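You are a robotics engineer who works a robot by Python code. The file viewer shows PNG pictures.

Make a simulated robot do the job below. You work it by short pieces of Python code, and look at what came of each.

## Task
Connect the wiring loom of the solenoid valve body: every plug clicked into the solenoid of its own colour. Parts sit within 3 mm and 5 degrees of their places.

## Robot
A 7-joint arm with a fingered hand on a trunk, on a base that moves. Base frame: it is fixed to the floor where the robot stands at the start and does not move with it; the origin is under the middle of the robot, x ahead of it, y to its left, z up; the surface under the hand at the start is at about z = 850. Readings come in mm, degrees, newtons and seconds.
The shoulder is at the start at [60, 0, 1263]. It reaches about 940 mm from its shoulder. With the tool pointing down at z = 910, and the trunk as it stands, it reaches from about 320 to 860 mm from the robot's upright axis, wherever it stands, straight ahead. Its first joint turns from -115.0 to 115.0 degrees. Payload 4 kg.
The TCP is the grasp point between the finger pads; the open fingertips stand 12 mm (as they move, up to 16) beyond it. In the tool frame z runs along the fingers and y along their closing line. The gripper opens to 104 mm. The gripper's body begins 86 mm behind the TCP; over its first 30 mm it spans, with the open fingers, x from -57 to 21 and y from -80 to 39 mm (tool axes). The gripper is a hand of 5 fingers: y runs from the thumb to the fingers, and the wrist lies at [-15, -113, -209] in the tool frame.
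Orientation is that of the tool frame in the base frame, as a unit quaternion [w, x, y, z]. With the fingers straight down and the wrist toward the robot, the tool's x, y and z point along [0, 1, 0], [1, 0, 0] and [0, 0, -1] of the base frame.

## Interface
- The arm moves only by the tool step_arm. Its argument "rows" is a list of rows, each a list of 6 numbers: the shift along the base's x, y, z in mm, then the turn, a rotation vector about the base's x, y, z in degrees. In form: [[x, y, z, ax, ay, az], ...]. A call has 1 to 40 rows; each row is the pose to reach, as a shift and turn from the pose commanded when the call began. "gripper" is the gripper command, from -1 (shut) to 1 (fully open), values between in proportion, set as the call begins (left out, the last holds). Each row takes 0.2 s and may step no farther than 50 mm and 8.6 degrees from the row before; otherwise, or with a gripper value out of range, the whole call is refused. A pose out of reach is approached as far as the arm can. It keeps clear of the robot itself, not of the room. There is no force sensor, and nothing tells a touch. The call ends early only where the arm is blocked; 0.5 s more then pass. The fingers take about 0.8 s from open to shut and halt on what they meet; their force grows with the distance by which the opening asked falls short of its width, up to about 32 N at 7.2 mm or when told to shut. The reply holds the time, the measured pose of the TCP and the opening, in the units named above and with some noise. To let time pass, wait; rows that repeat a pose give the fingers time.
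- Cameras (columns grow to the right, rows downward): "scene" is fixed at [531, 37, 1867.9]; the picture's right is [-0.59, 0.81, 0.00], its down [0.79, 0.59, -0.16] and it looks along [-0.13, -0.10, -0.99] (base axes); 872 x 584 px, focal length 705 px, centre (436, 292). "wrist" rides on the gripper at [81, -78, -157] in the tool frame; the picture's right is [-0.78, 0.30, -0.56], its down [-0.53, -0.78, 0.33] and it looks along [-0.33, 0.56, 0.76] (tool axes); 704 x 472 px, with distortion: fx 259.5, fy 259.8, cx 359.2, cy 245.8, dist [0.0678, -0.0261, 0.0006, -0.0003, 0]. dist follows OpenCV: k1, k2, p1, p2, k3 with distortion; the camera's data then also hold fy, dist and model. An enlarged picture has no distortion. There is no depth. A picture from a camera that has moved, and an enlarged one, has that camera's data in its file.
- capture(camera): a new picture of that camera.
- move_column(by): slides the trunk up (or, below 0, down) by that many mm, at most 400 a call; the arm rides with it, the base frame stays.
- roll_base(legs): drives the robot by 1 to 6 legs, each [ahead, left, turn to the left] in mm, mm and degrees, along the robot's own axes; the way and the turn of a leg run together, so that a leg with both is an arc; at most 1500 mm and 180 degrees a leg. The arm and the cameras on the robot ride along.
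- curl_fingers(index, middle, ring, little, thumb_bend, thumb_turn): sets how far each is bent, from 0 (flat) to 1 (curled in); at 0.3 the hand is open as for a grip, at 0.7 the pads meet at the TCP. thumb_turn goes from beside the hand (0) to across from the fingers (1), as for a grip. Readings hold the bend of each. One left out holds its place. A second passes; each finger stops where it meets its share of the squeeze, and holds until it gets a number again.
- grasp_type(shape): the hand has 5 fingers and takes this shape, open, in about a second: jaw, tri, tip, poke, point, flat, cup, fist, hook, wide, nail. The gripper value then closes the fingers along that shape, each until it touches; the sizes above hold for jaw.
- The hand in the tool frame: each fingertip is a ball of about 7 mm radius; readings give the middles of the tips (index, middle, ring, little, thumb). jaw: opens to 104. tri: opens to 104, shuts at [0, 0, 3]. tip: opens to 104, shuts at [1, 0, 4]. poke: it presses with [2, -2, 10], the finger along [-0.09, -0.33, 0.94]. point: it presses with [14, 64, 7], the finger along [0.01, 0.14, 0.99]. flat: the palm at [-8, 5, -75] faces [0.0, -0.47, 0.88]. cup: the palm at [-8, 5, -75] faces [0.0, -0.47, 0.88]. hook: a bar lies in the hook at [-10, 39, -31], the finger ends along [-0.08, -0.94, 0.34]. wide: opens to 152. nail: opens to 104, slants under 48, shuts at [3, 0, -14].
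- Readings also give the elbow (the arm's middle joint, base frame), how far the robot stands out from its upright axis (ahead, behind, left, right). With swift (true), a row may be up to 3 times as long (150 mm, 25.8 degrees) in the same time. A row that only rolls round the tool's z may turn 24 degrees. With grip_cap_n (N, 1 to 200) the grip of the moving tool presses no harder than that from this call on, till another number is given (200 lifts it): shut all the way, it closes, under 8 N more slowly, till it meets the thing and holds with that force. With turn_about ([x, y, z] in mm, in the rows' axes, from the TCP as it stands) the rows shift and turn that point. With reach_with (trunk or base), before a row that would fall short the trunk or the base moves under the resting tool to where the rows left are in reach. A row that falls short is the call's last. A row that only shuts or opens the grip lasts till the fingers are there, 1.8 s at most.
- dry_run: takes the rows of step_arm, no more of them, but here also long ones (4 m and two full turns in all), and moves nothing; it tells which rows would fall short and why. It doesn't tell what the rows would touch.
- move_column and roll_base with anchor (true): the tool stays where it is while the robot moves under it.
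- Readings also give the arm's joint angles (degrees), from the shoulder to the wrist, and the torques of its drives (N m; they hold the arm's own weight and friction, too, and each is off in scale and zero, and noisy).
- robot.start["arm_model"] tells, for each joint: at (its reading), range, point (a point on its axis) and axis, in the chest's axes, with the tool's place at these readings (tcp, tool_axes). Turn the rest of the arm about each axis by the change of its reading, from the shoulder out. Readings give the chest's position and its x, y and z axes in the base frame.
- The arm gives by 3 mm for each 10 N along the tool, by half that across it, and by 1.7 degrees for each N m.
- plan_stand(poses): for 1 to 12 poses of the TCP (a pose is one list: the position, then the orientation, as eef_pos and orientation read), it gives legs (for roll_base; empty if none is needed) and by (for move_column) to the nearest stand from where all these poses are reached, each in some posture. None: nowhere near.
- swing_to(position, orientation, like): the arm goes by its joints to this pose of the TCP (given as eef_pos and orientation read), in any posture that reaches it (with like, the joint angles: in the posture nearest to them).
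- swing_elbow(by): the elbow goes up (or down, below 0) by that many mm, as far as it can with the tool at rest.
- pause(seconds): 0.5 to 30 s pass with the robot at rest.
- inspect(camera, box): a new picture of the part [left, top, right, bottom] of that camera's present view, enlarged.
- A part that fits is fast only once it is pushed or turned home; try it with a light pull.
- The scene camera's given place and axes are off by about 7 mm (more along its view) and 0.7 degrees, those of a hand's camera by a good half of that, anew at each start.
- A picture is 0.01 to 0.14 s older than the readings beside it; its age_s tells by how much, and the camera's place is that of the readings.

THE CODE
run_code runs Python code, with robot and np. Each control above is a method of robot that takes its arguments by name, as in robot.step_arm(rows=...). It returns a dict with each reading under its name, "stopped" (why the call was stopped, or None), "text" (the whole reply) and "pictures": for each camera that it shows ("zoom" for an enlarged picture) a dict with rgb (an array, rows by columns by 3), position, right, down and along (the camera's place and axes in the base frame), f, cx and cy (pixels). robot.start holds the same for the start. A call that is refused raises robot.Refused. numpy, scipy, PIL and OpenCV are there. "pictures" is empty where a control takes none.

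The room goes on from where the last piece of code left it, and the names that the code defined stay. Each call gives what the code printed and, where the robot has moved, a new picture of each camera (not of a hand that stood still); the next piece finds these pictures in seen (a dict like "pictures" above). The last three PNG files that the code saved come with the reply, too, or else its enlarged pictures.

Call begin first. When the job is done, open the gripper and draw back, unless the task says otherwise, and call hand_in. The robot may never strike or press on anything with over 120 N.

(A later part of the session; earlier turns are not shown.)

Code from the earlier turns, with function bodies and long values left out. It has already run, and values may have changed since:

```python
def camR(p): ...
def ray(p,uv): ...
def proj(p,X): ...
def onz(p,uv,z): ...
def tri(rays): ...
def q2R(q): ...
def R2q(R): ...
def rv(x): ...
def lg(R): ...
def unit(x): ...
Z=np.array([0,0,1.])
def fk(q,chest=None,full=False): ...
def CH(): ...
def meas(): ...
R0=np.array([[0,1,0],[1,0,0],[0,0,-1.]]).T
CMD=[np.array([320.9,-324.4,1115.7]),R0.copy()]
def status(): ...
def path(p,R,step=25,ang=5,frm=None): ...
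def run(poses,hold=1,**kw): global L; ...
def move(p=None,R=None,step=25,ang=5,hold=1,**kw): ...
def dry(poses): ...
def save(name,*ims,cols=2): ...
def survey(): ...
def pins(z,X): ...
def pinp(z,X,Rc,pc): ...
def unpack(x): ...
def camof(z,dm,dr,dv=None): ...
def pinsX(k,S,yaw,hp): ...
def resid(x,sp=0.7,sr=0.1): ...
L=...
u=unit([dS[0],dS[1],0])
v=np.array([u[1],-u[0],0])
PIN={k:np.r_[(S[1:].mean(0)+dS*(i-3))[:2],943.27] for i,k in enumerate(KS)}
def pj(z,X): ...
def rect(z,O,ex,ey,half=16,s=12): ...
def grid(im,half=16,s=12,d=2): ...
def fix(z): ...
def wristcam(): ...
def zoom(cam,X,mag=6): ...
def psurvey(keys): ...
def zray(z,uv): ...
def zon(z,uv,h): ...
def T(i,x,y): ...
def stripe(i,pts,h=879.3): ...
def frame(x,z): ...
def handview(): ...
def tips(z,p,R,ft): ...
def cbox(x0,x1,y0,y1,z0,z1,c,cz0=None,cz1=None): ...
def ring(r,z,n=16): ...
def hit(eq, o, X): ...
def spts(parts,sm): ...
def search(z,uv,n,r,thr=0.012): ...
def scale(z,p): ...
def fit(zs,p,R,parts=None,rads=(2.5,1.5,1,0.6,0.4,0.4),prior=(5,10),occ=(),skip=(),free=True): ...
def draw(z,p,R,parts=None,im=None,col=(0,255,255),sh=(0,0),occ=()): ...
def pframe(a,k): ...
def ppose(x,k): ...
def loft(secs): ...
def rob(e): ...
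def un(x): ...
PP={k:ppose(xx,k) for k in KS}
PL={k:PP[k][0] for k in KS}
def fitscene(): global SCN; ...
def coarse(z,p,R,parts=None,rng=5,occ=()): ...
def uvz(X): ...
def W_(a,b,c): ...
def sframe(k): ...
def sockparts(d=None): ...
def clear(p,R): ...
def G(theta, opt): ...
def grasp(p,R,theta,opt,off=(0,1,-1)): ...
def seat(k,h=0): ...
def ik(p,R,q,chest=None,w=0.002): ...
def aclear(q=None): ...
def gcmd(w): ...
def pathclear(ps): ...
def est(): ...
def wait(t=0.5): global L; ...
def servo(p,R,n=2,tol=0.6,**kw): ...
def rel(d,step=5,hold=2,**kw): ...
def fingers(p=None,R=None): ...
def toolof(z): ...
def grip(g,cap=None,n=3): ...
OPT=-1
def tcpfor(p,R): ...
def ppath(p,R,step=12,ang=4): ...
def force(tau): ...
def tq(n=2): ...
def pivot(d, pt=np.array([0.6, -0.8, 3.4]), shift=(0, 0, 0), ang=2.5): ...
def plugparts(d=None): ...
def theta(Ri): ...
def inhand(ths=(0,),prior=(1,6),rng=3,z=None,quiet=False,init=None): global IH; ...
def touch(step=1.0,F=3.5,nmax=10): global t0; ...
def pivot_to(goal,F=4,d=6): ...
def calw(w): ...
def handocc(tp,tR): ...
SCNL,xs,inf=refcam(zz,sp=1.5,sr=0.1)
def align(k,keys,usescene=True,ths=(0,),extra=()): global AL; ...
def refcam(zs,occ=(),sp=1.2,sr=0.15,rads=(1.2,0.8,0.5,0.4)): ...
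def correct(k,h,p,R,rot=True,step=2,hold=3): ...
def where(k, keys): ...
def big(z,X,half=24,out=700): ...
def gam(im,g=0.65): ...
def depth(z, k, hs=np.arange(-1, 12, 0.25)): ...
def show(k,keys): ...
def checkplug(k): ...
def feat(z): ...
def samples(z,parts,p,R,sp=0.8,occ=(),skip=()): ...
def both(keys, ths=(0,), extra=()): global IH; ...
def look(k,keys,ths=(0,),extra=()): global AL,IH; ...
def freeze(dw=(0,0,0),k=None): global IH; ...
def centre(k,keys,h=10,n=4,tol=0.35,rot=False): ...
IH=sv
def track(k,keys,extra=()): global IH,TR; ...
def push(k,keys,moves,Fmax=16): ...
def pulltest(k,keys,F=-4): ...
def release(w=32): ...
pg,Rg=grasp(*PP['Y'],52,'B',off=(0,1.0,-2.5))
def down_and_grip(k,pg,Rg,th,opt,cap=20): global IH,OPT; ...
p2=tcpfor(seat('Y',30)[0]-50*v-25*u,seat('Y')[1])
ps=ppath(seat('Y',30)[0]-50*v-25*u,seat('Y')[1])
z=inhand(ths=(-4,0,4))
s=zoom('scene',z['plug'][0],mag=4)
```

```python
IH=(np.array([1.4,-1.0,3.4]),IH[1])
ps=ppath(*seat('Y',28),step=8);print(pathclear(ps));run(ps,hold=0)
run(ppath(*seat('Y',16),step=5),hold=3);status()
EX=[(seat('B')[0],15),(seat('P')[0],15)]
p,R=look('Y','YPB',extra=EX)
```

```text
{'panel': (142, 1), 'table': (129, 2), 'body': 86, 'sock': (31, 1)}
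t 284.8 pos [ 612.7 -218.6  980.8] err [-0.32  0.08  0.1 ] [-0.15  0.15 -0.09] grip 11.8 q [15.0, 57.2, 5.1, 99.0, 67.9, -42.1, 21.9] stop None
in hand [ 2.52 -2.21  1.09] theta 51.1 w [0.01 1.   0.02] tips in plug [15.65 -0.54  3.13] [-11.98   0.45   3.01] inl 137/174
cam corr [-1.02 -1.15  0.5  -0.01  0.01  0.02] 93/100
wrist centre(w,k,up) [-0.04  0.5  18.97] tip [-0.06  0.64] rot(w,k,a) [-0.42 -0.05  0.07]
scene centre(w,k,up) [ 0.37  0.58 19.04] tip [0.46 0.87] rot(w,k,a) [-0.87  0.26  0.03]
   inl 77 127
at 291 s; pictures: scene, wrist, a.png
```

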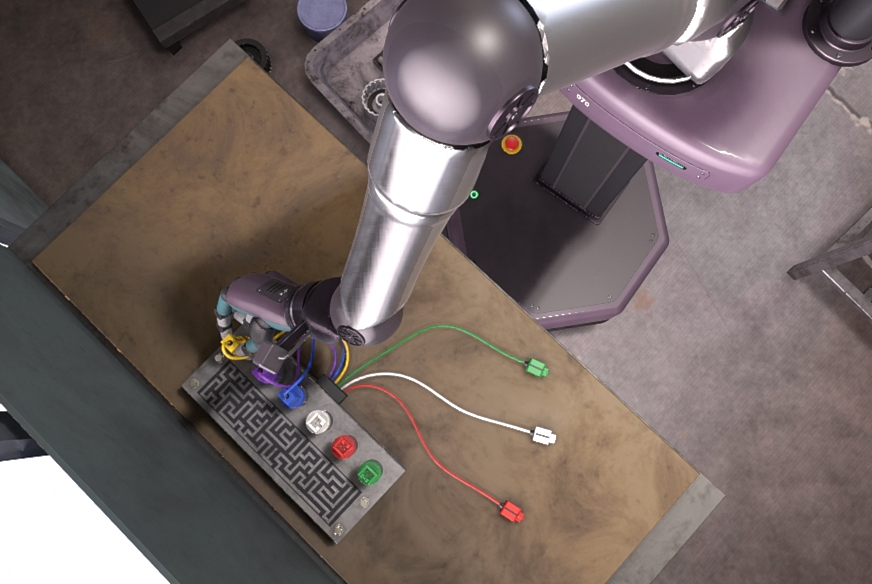

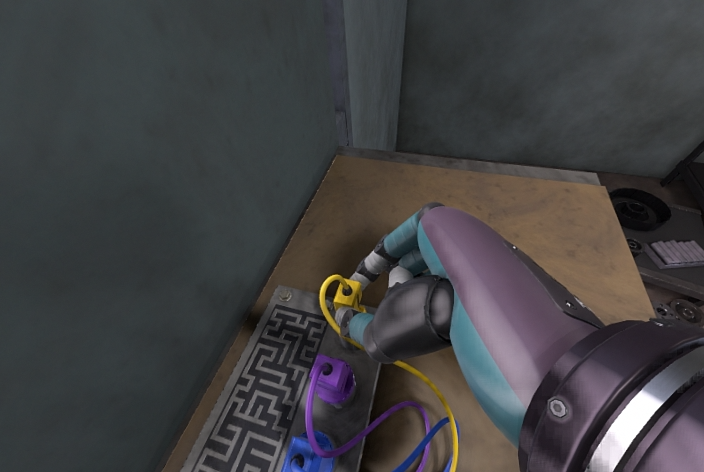

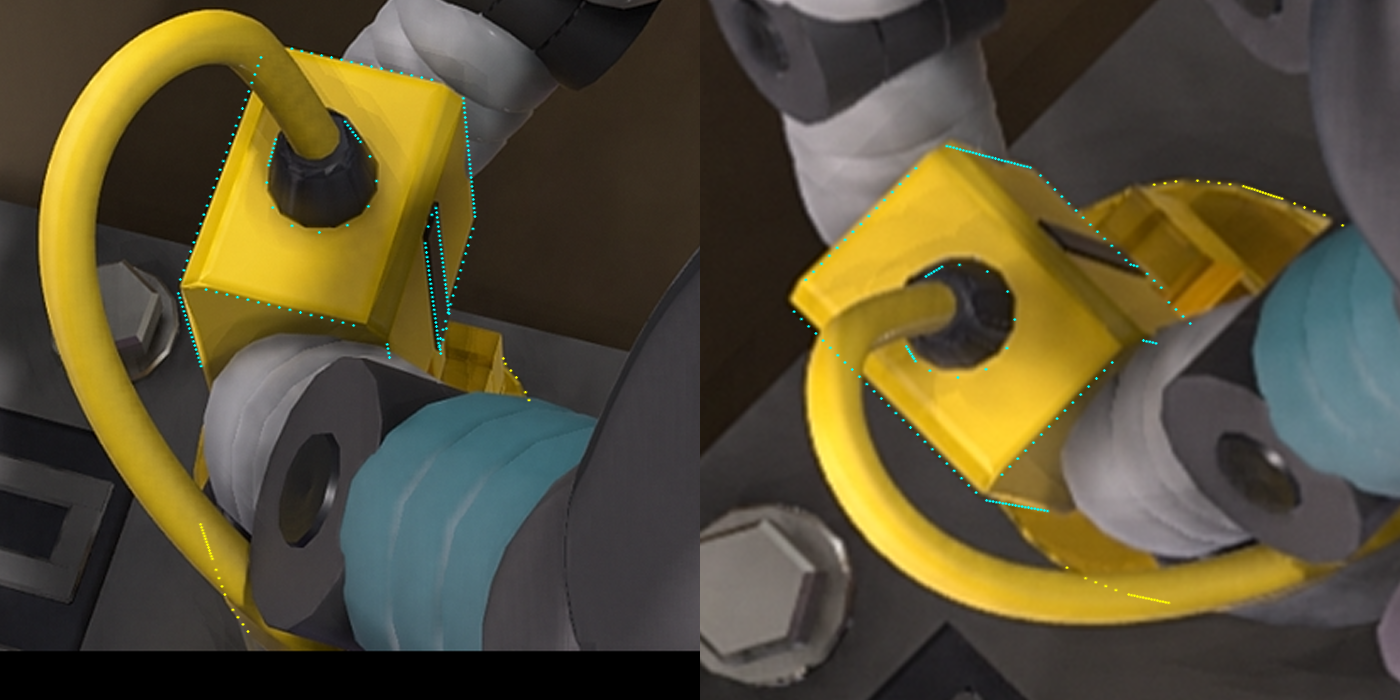

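```python
_where=where
def where(k,keys):
    zw=[]
    for kk in keys:
        y=zoom('wrist',PIN[kk],mag=5);y['k']=kk;zw.append(y)
    tp,tR=toolof(zw[0]);Rc0,pc0=zw[0]['Rc'].copy(),zw[0]['pc'].copy()
    (Rc,pc),x,inf=refcam(zw,handocc(tp,tR)+[(tp+tR@IH[0],14.5)]+EX)
    D=Rc@Rc0.T;tp=pc+D@(tp-pc0);tR=D@tR;p,R=tp+tR@IH[0],tR@IH[1];ps,Rs=seat(k)
    z=zoom('wrist',p);z['Rc'],z['pc']=Rc,pc;z['occ']=fingers(tp,tR);z['plug']=(p,R);z['im']=draw(z,p,R,occ=z['occ'])
    z['txt']='centre %s tip %s rot %s %s'%((Rs.T@(p-ps))*[1,1,-1],((Rs.T@(p+R[:,2]*19-ps-Rs[:,2]*19))*[1,1,-1])[:2],lg(Rs.T@R),inf)
    return z
freeze((0.2,0,-0.7),'Y')
z=centre('Y','YPB',h=11,n=3)
sv=IH;p,R=look('Y','YPB',extra=EX);IH=sv
```

```text
centre [ 0.17  0.53 18.26] tip [0.15 0.66] rot [-0.42 -0.05  0.08] 93/99
centre [-0.43  0.49 11.07] tip [-0.49  0.61] rot [-0.39 -0.16  0.  ] 95/101
centre [-0.01  0.19 11.54] tip [-0.06  0.31] rot [-0.38 -0.17 -0.03] 96/99
in hand [ 2.71 -2.52  0.6 ] theta 50.9 w [0.02 1.   0.04] tips in plug [16.01 -0.51  3.47] [-11.63   0.14   3.63] inl 133/174
cam corr [-0.12 -0.92  0.1  -0.01 -0.01  0.  ] 93/101
wrist centre(w,k,up) [-0.5   0.35 12.54] tip [-0.74  0.54] rot(w,k,a) [-0.56 -0.74 -0.71]
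scene centre(w,k,up) [ 0.14  0.31 12.57] tip [0.42 0.71] rot(w,k,a) [-1.2   0.85 -0.46]
   inl 90 174
at 317 s; pictures: scene, wrist, a.png
```

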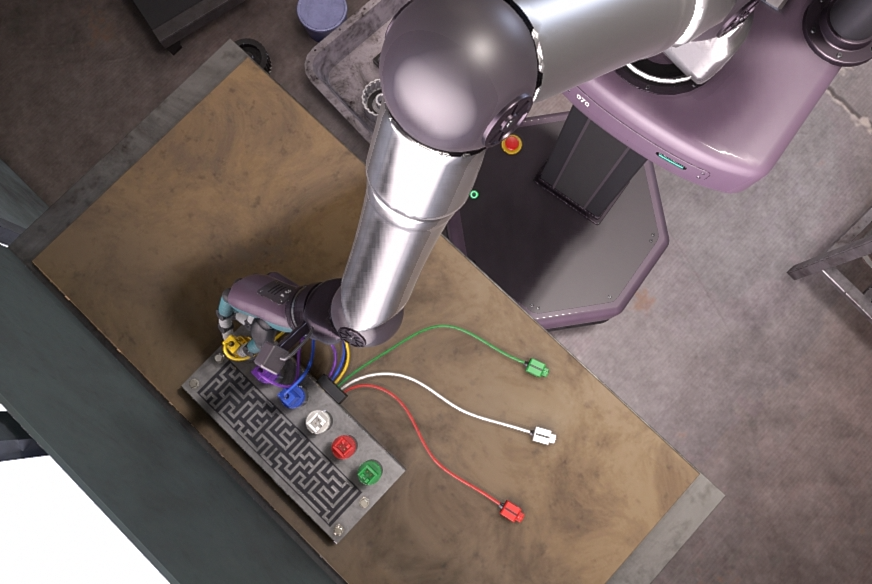

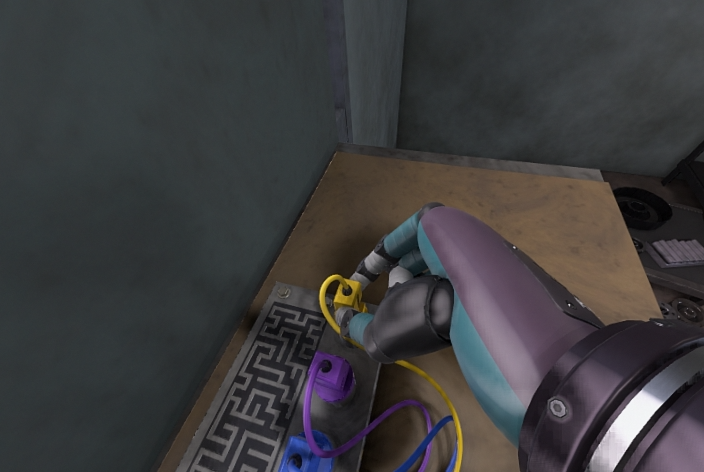

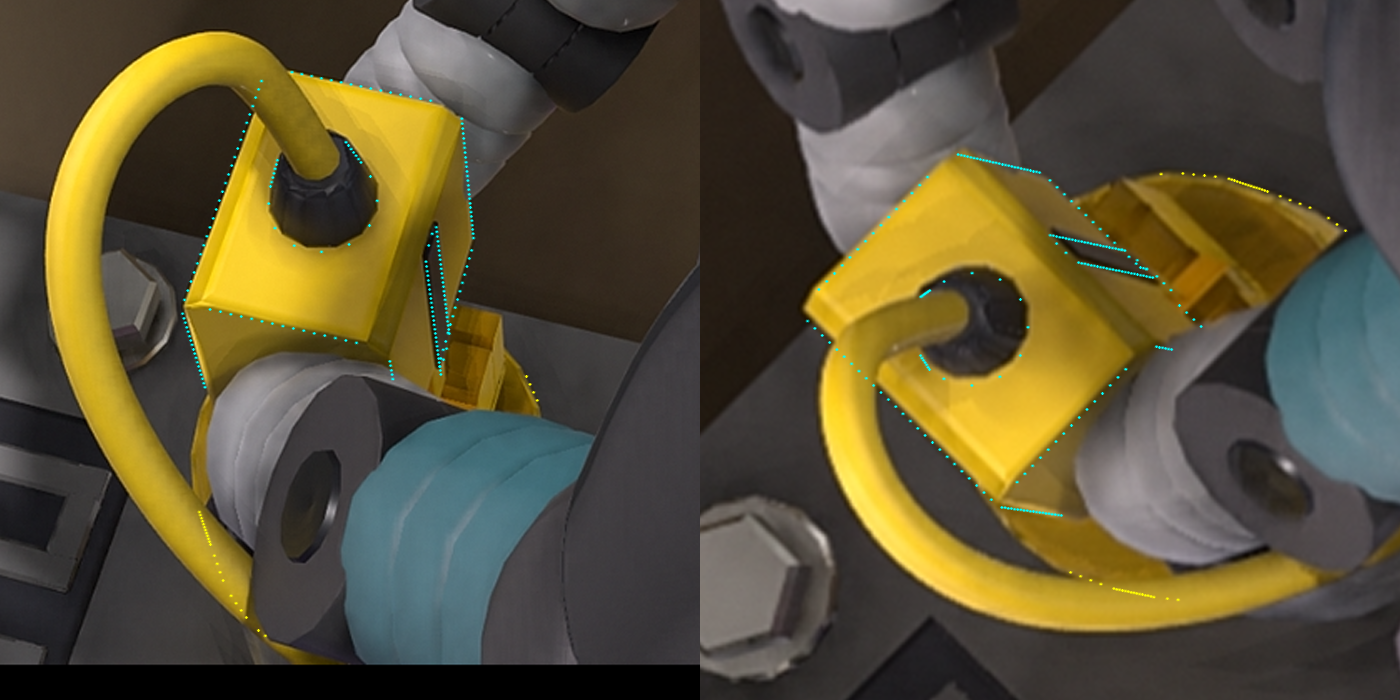

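```python
t0=tq(3);TR=seat('Y',10)
z=push('Y','YPB',[(0,-0.4,-2),(0,0,-1.5),(0,0,-1.5),(0,0,-1.5),(0,0,-1.5),(0,0,-1.5),(0,0,-1.5),(0,0,-1.5)],Fmax=9)
```

```text
plug [-0.03 -1.14  9.92] tip [-0.53  0.31] rot [-4.4 -1.5  0.3] inl 135/169 | hand [ 0.27 -1.1   9.44] F [-2.3  2.4  2.2] (9.75, -0.5, 0.16)
plug [ 0.   -0.82  9.06] tip [-0.52  0.49] rot [-4.  -1.5  0.9] inl 135/171 | hand [ 0.31 -0.73  8.19] F [-1.7  1.6  2.5] (9.75, -0.5, 0.17)
plug [ 0.12 -0.79  8.97] tip [-0.52  0.41] rot [-3.6 -1.9  1.1] inl 138/170 | hand [ 0.39 -0.61  7.94] F [-1.6  0.9  3.2] (10.0, -0.5, 0.2)
plug [ 0.11 -0.8   8.96] tip [-0.74  0.46] rot [-3.8 -2.5  1.1] inl 133/172 | hand [ 0.47 -0.59  7.52] F [-1.6  1.7  5.3] (10.25, -0.5, 0.19)
plug [ 0.1  -1.41  8.29] tip [-0.55  0.38] rot [-5.4 -1.9  1.3] inl 139/172 | hand [ 0.3  -1.14  6.74] F [-1.5  2.4  8.2] (8.75, -0.5, 0.13)
plug [ 0.35 -1.52  7.36] tip [-0.39  0.32] rot [-5.6 -2.2  1.3] inl 129/160 | hand [ 0.52 -1.13  5.86] F [-1.9  2.5  9.6] (8.25, -0.5, 0.13)
at 331 s; pictures: scene, wrist, a.png
```

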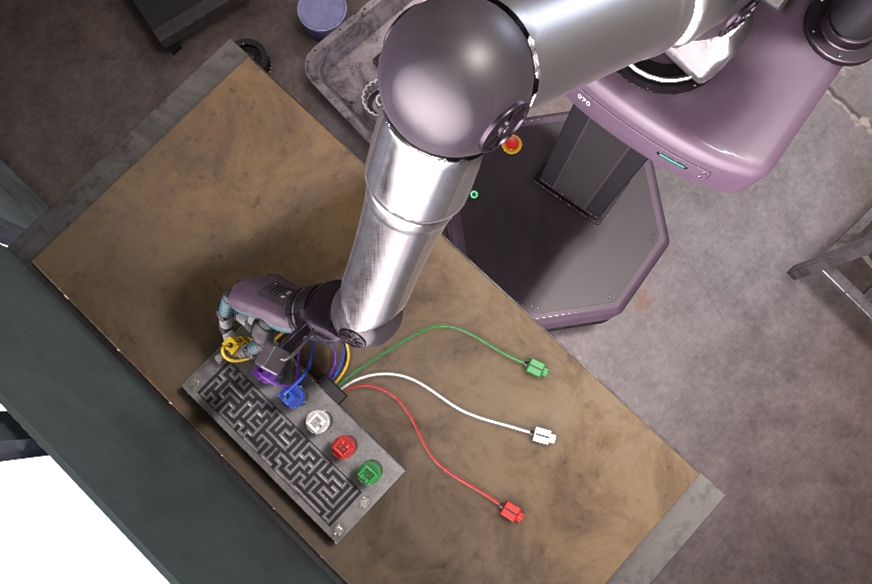

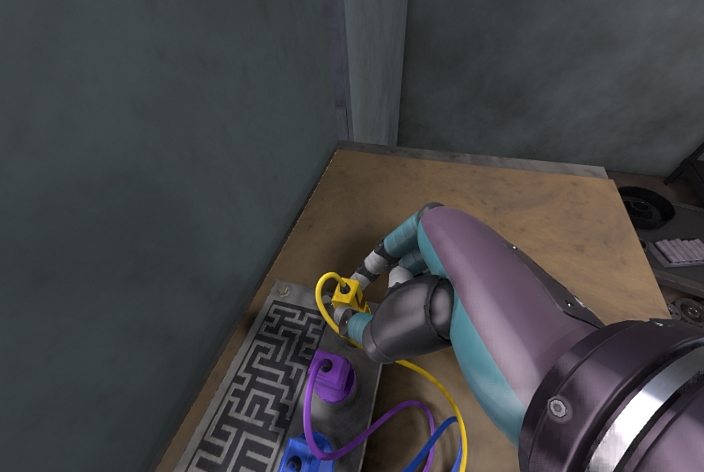

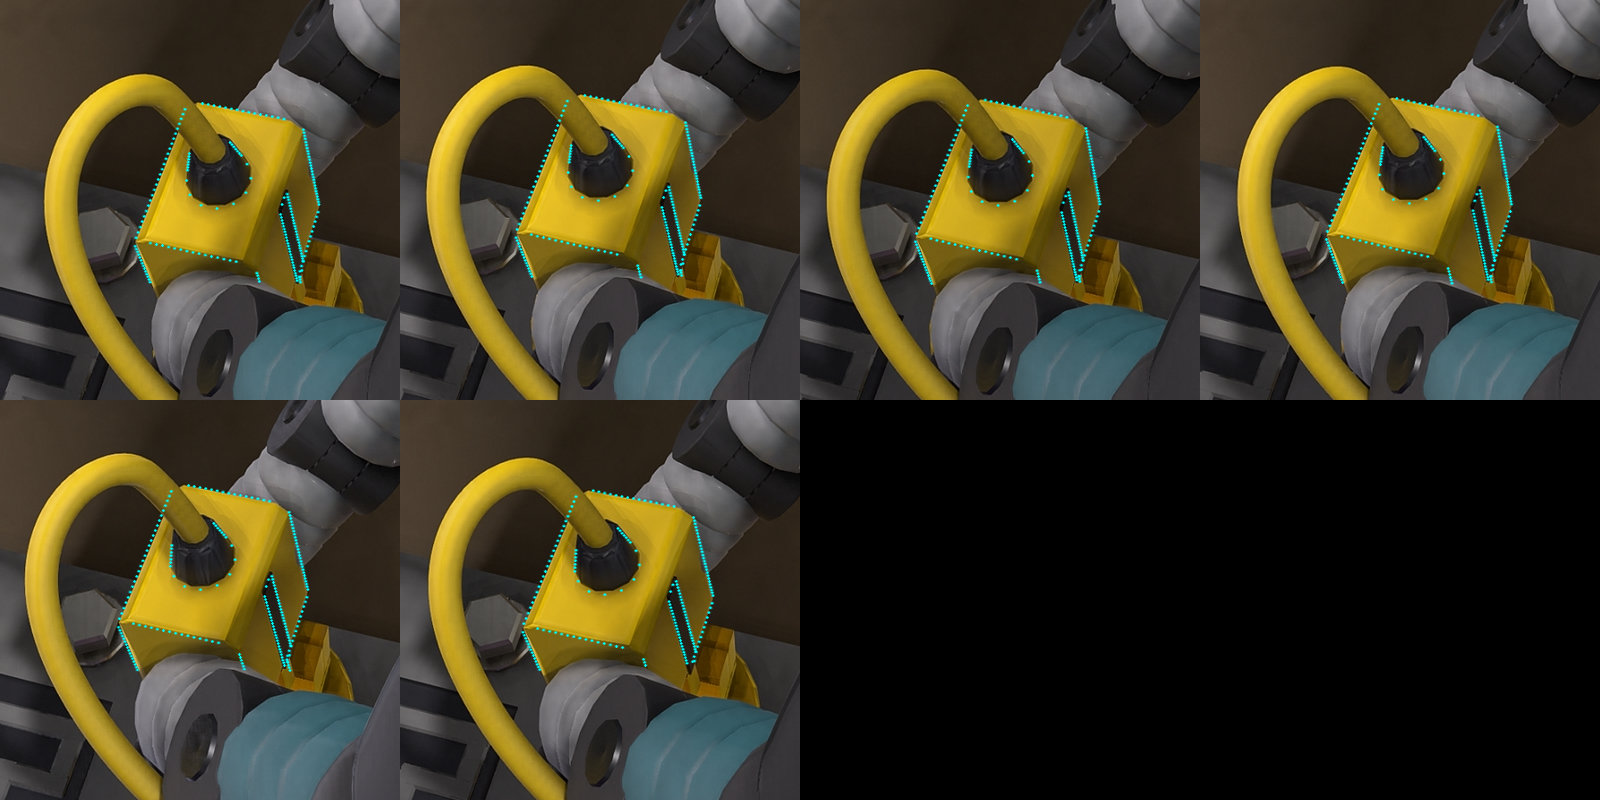

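```python
z=push('Y','YPB',[(-0.3,1.5,0),(0,1.0,-0.5)],Fmax=14)
```

```text
plug [ 0.01 -0.2   7.57] tip [-0.66  0.49] rot [-2.1 -2.   1.1] inl 131/161 | hand [0.33 0.28 5.48] F [-1.  -0.4  7.7] (8.25, -0.25, 0.29)
plug [-0.18  0.39  7.63] tip [-0.89  0.6 ] rot [-0.7 -2.1  1.1] inl 131/162 | hand [0.21 0.9  5.22] F [-0.2 -1.1  8.1] (7.5, 0.25, 0.3)
at 334 s; pictures: scene, wrist, a.png
```

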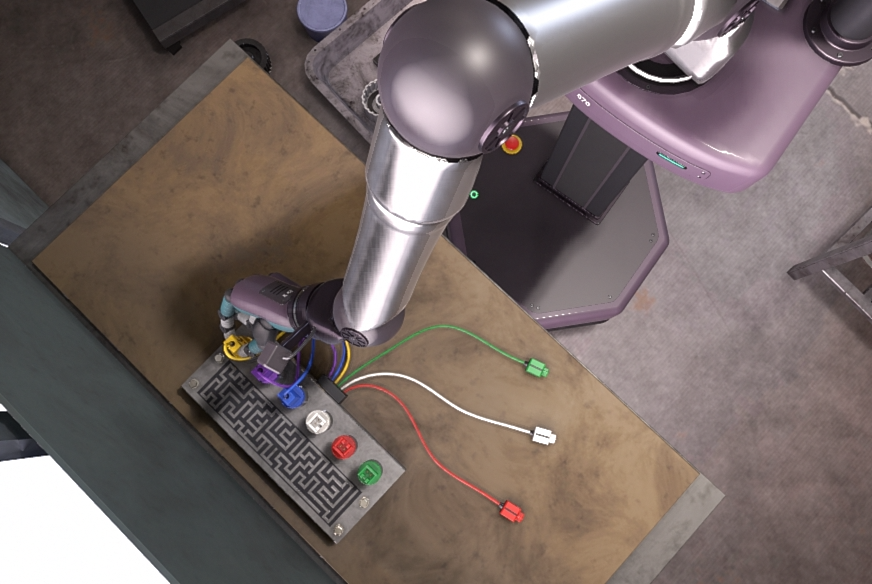

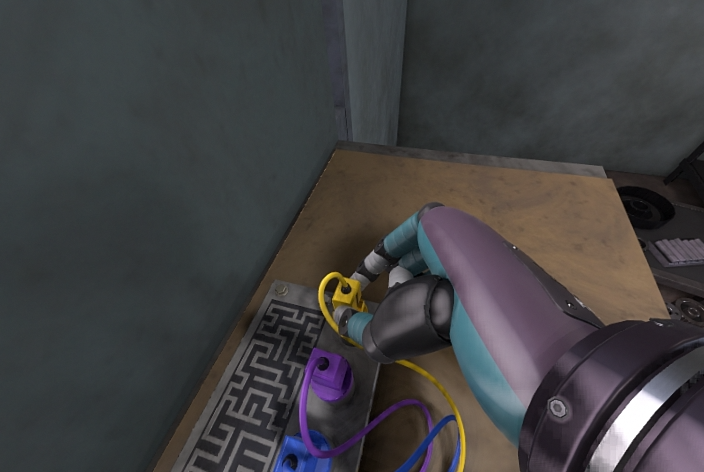

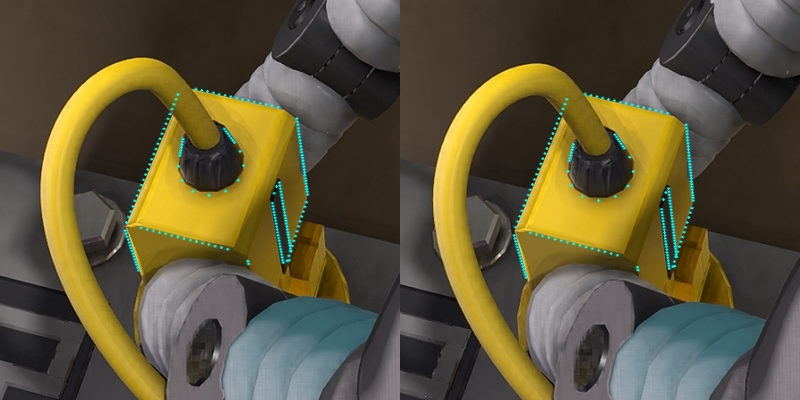

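```python
z=push('Y','YPB',[(-0.3,0,-1.5)]+[(0,0,-1.5)]*7,Fmax=18)
```

```text
plug [-0.14  0.02  7.53] tip [-0.89  0.64] rot [-1.9 -2.2  1.1] inl 135/164 | hand [0.14 0.53 4.97] F [-0.3  0.7 11.6] (8.0, 0, 0.29)
plug [-0.06  0.15  7.44] tip [-0.8   0.61] rot [-1.4 -2.2  1. ] inl 133/163 | hand [0.25 0.72 4.82] F [-0.9  0.5 11.8] (8.0, 0, 0.29)
plug [-0.13  0.29  6.5 ] tip [-0.89  0.63] rot [-1.1 -2.3  1. ] inl 135/165 | hand [0.37 0.94 3.56] F [-1.   0.4 14.2] (7.0, 0.25, 0.29)
plug [-0.55  0.23  3.46] tip [-1.32  0.65] rot [-1.3 -2.3  1.6] inl 129/163 | hand [0.23 0.67 0.05] F [-0.8  1.5 11.7] (3.25, 0, 0.28)
plug [-0.26  0.29  2.58] tip [-0.79  0.6 ] rot [-1.  -1.6  1.8] inl 135/164 | hand [ 0.15  0.81 -0.32] F [-0.8  2.1 12.8] (2.5, 0, 0.27)
plug [-0.38  0.48  3.11] tip [-0.79  0.46] rot [ 0.  -1.2  1.9] inl 140/172 | hand [ 0.28  1.08 -0.08] F [-1.1  1.  14.3] (2.75, 0.25, 0.28)
plug [-0.62  0.44  3.2 ] tip [-0.81  0.51] rot [-0.2 -0.6  2.1] inl 142/168 | hand [ 0.44  0.89 -0.38] F [-1.3  2.2 16. ] (2.25, 0.25, 0.28)
plug [-0.74  0.53  2.69] tip [-0.79  0.51] rot [ 0.  -0.2  2.2] inl 138/169 | hand [ 0.32  1.08 -1.11] F [-1.   1.6 18. ] (1.25, 0.25, 0.28)
at 343 s; pictures: scene, wrist, a.png
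```

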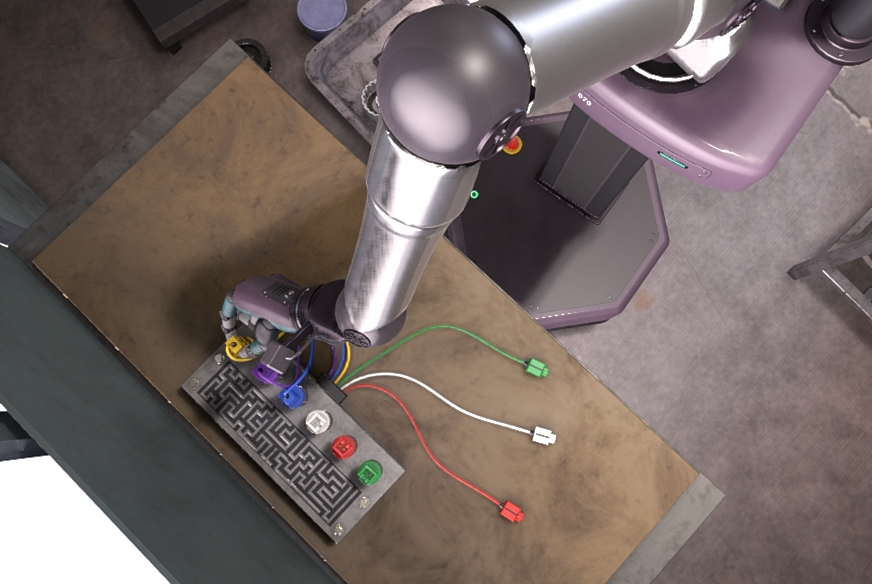

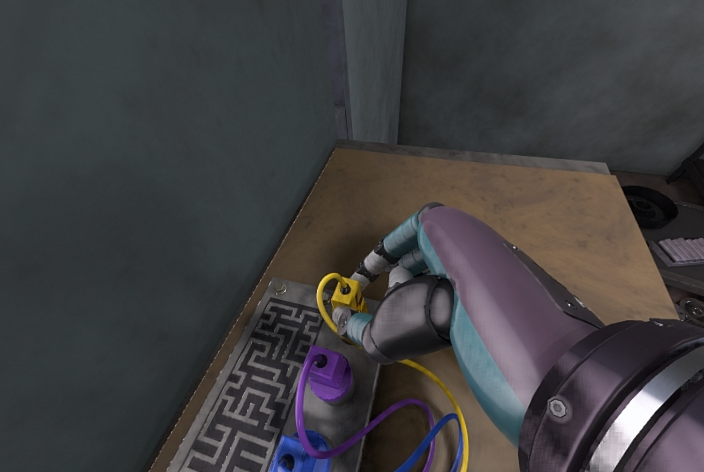

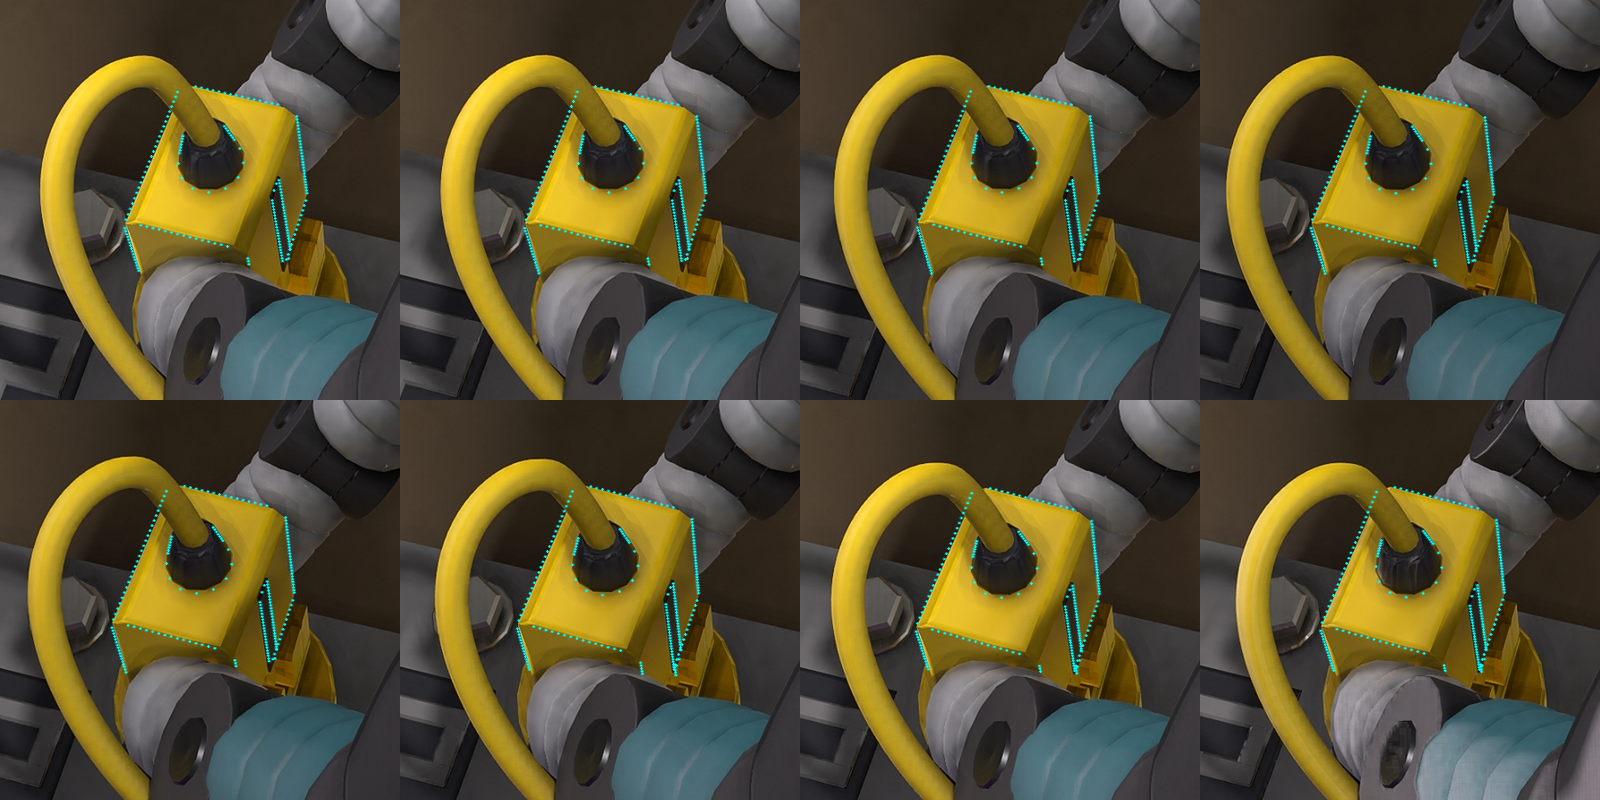

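```python
def pulltest(k,keys,F=-4,h0=None):
    Rs=seat(k)[1];ims=[]
    for i in range(12):
        f=force(tq(2)-t0)
        if f[2]<F: break
        rel([0,0,float(np.clip((f[2]-F)/2.5,1,6))],step=2,hold=2);f=force(tq(2)-t0);z=track(k,keys);print(z['txt2'],'F',((Rs.T@f)*[1,1,-1]).round(1));ims.append(z['im'])
        if h0 is None: h0=z['h']
        if z['h']>h0+3: print('came out');break
    save('a',*[i[40:440,130:530] for i in ims[-8:]],cols=4)
pulltest('Y','YPB')
```

```text
plug [-0.66  0.45  2.79] tip [-0.59  0.45] rot [-0.   0.2  2.2] inl 144/171 | hand [0.45 0.85 0.1 ] F [-1.6  1.6  8.1]
plug [-0.73  0.68  2.79] tip [-0.66  0.51] rot [0.5 0.2 1.7] inl 134/170 | hand [0.12 1.25 0.83] F [ 1.1 -2.9  0.5]
plug [-0.68  0.75  2.16] tip [-0.61  0.39] rot [1.1 0.2 1.6] inl 91/125 | hand [0.03 1.28 0.83] F [ 1.2 -2.8 -1.3]
plug [-0.7   0.79  2.41] tip [-0.57  0.39] rot [1.2 0.4 1.4] inl 139/173 | hand [0.03 1.22 1.11] F [ 1.1 -3.  -3.7]
plug [-0.5   0.78  2.09] tip [-0.36  0.19] rot [1.8 0.4 1.7] inl 100/122 | hand [-0.09  1.3   1.71] F [ 1.2 -3.1 -5.2]
at 354 s; pictures: scene, wrist, a.png
```

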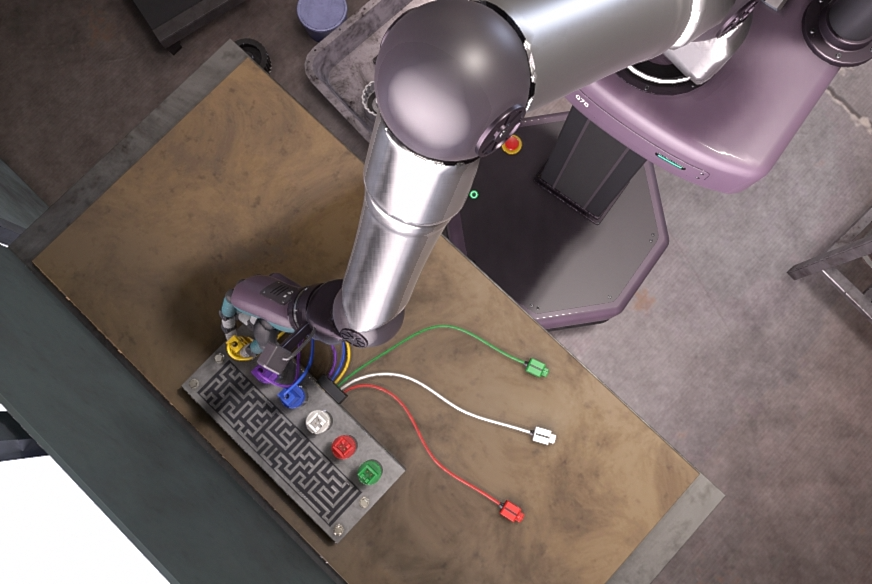

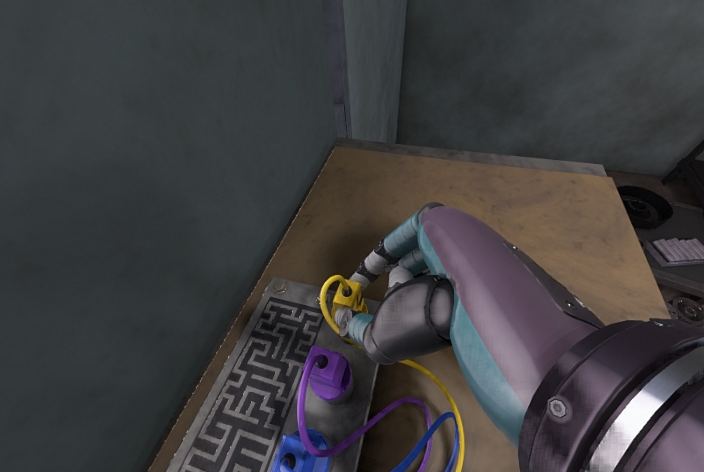

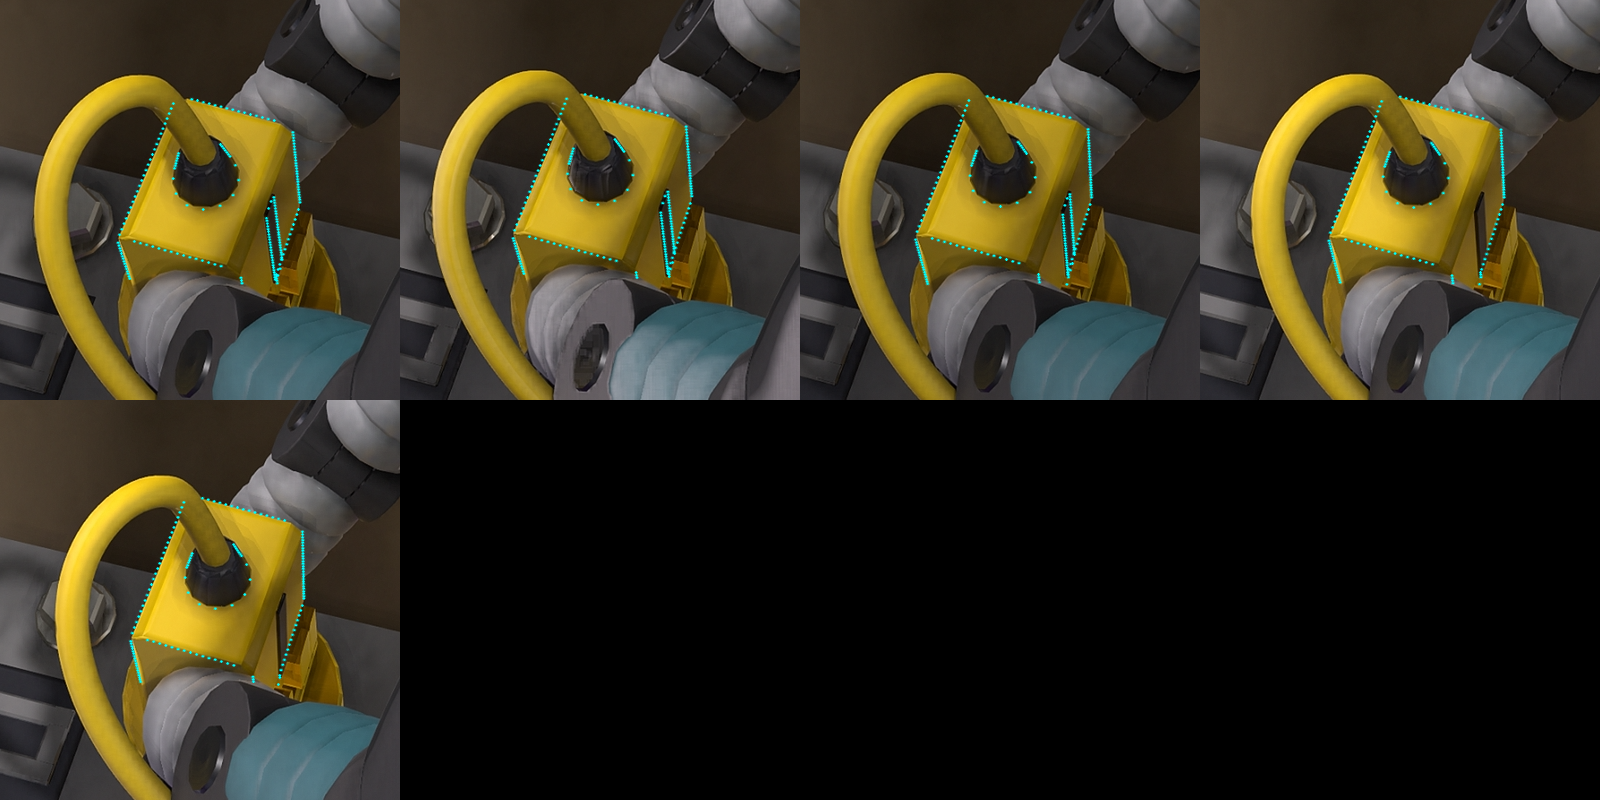

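```python
release(28)
rel(-30*CMD[1][:,2],step=5,hold=0);rel(-30*CMD[1][:,2]+Z*30-30*u,step=12);status()
s=zoom('scene',seat('P')[0]);s['Rc'],s['pc']=SCNL;im1=draw(s,*seat('Y'),im=draw(s,*seat('P'),im=draw(s,*seat('B'))))
z=zoom('wrist',seat('Y')[0])
save('a',im1,z)
```

```text
grip 30.3 [-0.8, 20.9, 4.3] [0.0, -22.5, 3.5] [0.59, 0.93, 0.95, 0.96, 0.58, 1.0]
t 359.7 pos [ 569.1 -240.3 1041.2] err [-2.13  1.92 -0.11] [-0.21  0.26 -0.24] grip 30.3 q [18.2, 45.1, 3.5, 109.2, 66.2, -38.5, 20.9] stop None
at 360 s; pictures: scene, wrist, a.png
```

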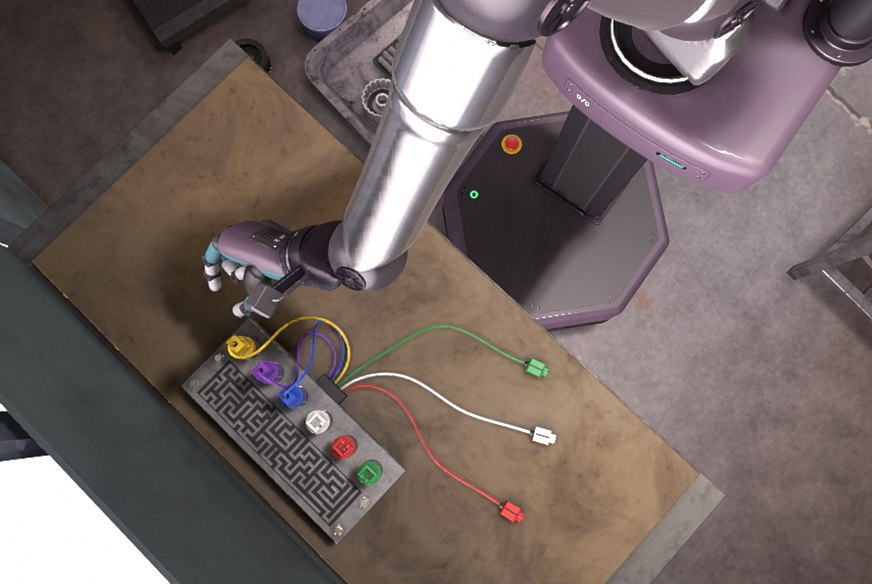

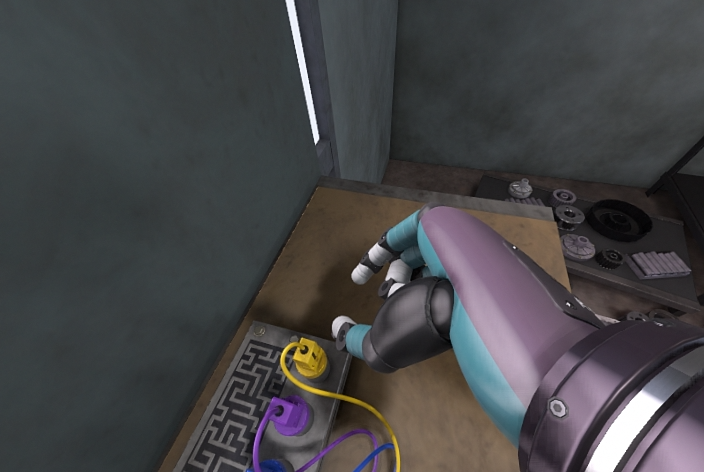

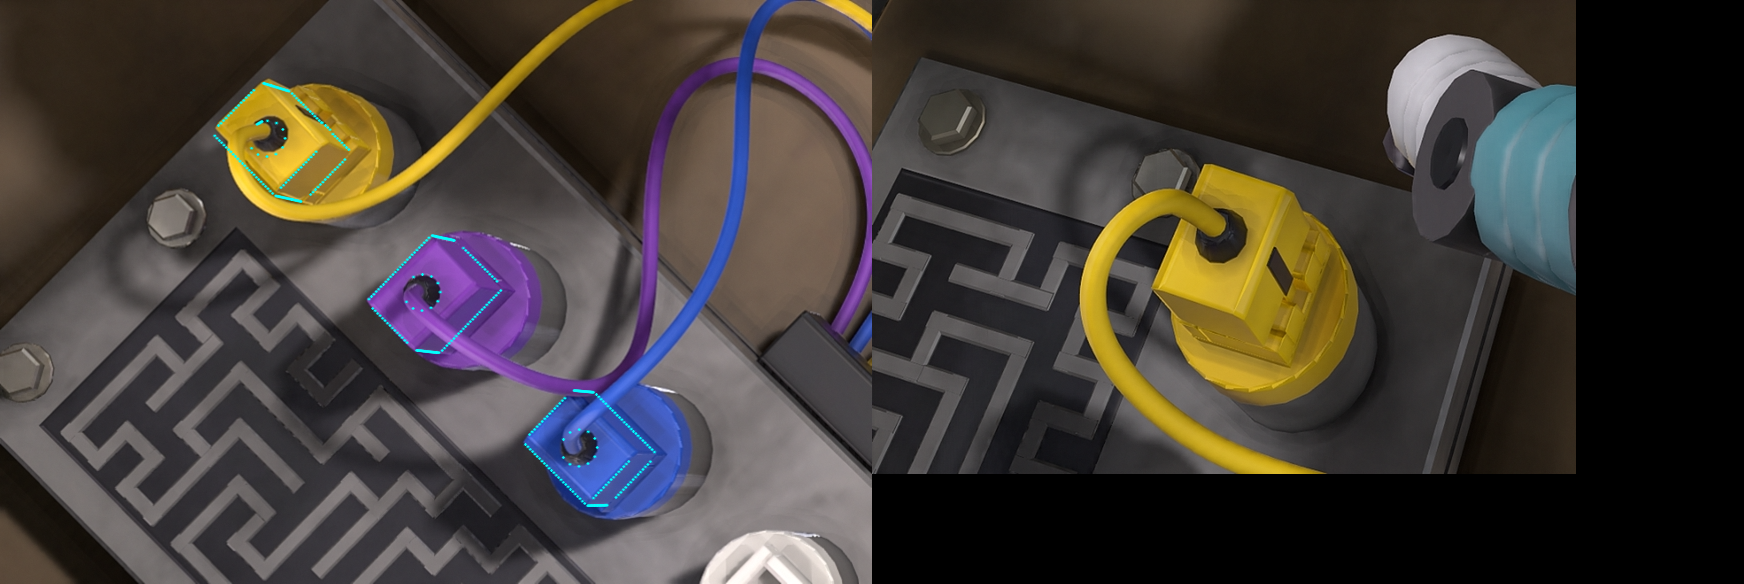

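```python
pg,Rg=grasp(*PP['W'],47,'A',off=(0,1.0,-2.0))
ps=path(W_(-100,-130,1110),rv(lg(R0@CMD[1].T)*0.6)@CMD[1]);ps+=path(W_(150,-150,1090),R0,frm=ps[-1]);print(pathclear(ps),dry(ps[::2]).split('fingertips')[0])
run(ps,hold=0,gripper=gcmd(34));status();print(aclear())
ps=path(pg+Z*120,Rg);ps+=path(pg+Z*40,Rg,step=15,frm=ps[-1]);print(pathclear(ps),clear(pg,Rg),dry(ps+[(pg,Rg)]).split('fingertips')[0])
run(ps,hold=2);status();print(aclear(),L['elbow'])
z=zoom('wrist',PL['W'],mag=4);save('b',draw(z,*PP['W']))
```

```text
{'panel': (186, 0), 'table': (184, 2), 'body': 140, 'sock': (91, 1)} every row is in reach

t 365.9 pos [ 502.    68.4 1089.6] err [-0.95  2.04 -0.4 ] [-0.08  0.24 -0.24] grip 35.2 q [-21.7, 22.9, -14.4, 123.1, 22.1, -2.0, -11.9] stop None
forearm panel 378 table 392
{'panel': (258, 3), 'table': (50, 13), 'body': 96, 'sock': (114, 15)} {'panel': (264, 15), 'table': (10, 13), 'body': 87, 'sock': (114, 15)} every row is in reach

t 370.6 pos [474.9 173.5 916. ] err [-1.47  2.92  1.12] [-0.02  0.02  0.22] grip 35.2 q [51.8, 94.2, 54.2, 105.7, -19.9, 3.6, -27.5] stop None
forearm panel 322 table 141 [276.5, -272.2, 1236.1]
at 371 s; pictures: scene, wrist, b.png
```

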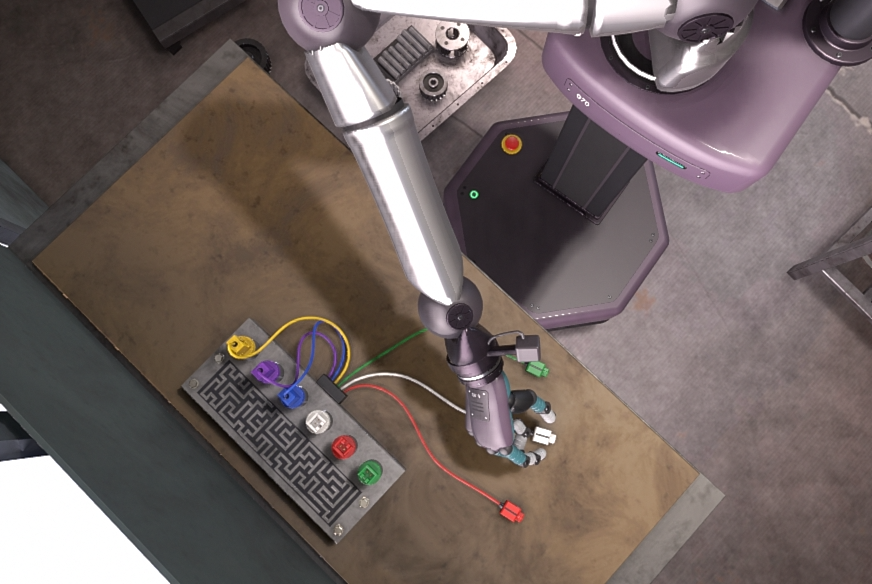

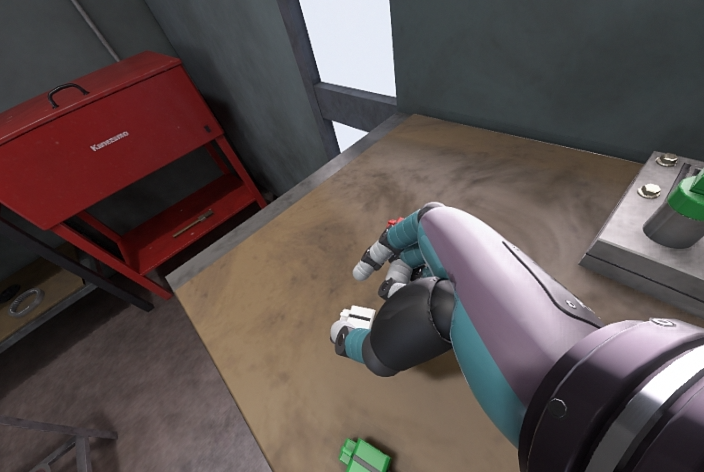

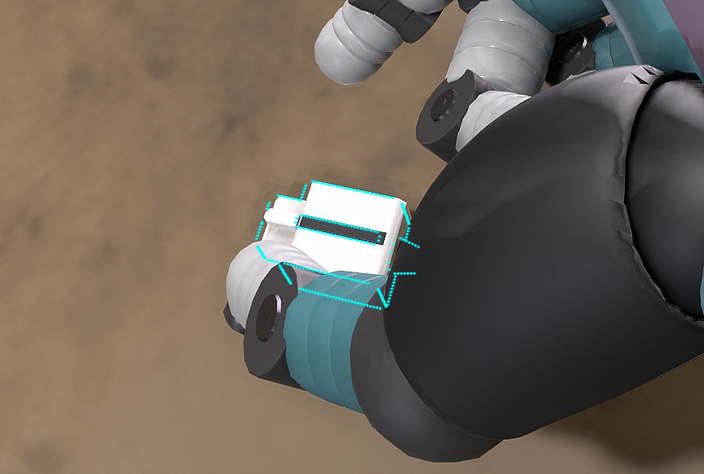

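```python
down_and_grip('W',pg,Rg,47,'A');status()
```

```text
servo err [-0.28 -1.6  -1.42] [-0.15 -0.43  0.1 ] cmd off [ 0.44 -1.99 -1.5 ]
servo err [0.05 0.62 0.47] [ 0.01  0.23 -0.36] cmd off [ 0.86 -1.06 -0.72]
grip 15.8 [1.4, 12.5, 4.7] [0.5, -16.1, 3.5] [0.65, 1.0, 1.0, 1.0, 0.63, 1.0]
grip 13.3 [0.8, 12.0, 4.2] [-0.4, -15.6, 1.6] [0.65, 1.0, 1.0, 1.0, 0.63, 1.0]
in hand [-0.12 -2.09  5.44] theta 46.9 w [-0.03 -1.   -0.01] tips in plug [-14.1    1.31  -0.7 ] [13.56  2.63 -2.59] inl 144/163
in hand [-0.15 -2.07  5.64] theta 46.7 w [-0.04 -1.   -0.01] tips in plug [-14.08   1.42  -0.87] [13.57  2.84 -2.66] inl 135/163
t 379.7 pos [477.  171.4 915.4] err [-0.23  1.88  1.24] [-0.12  0.11 -0.08] grip 13.1 q [51.9, 94.4, 54.1, 105.5, -19.8, 3.4, -27.5] stop None
at 380 s; pictures: scene, wrist, a.png
```

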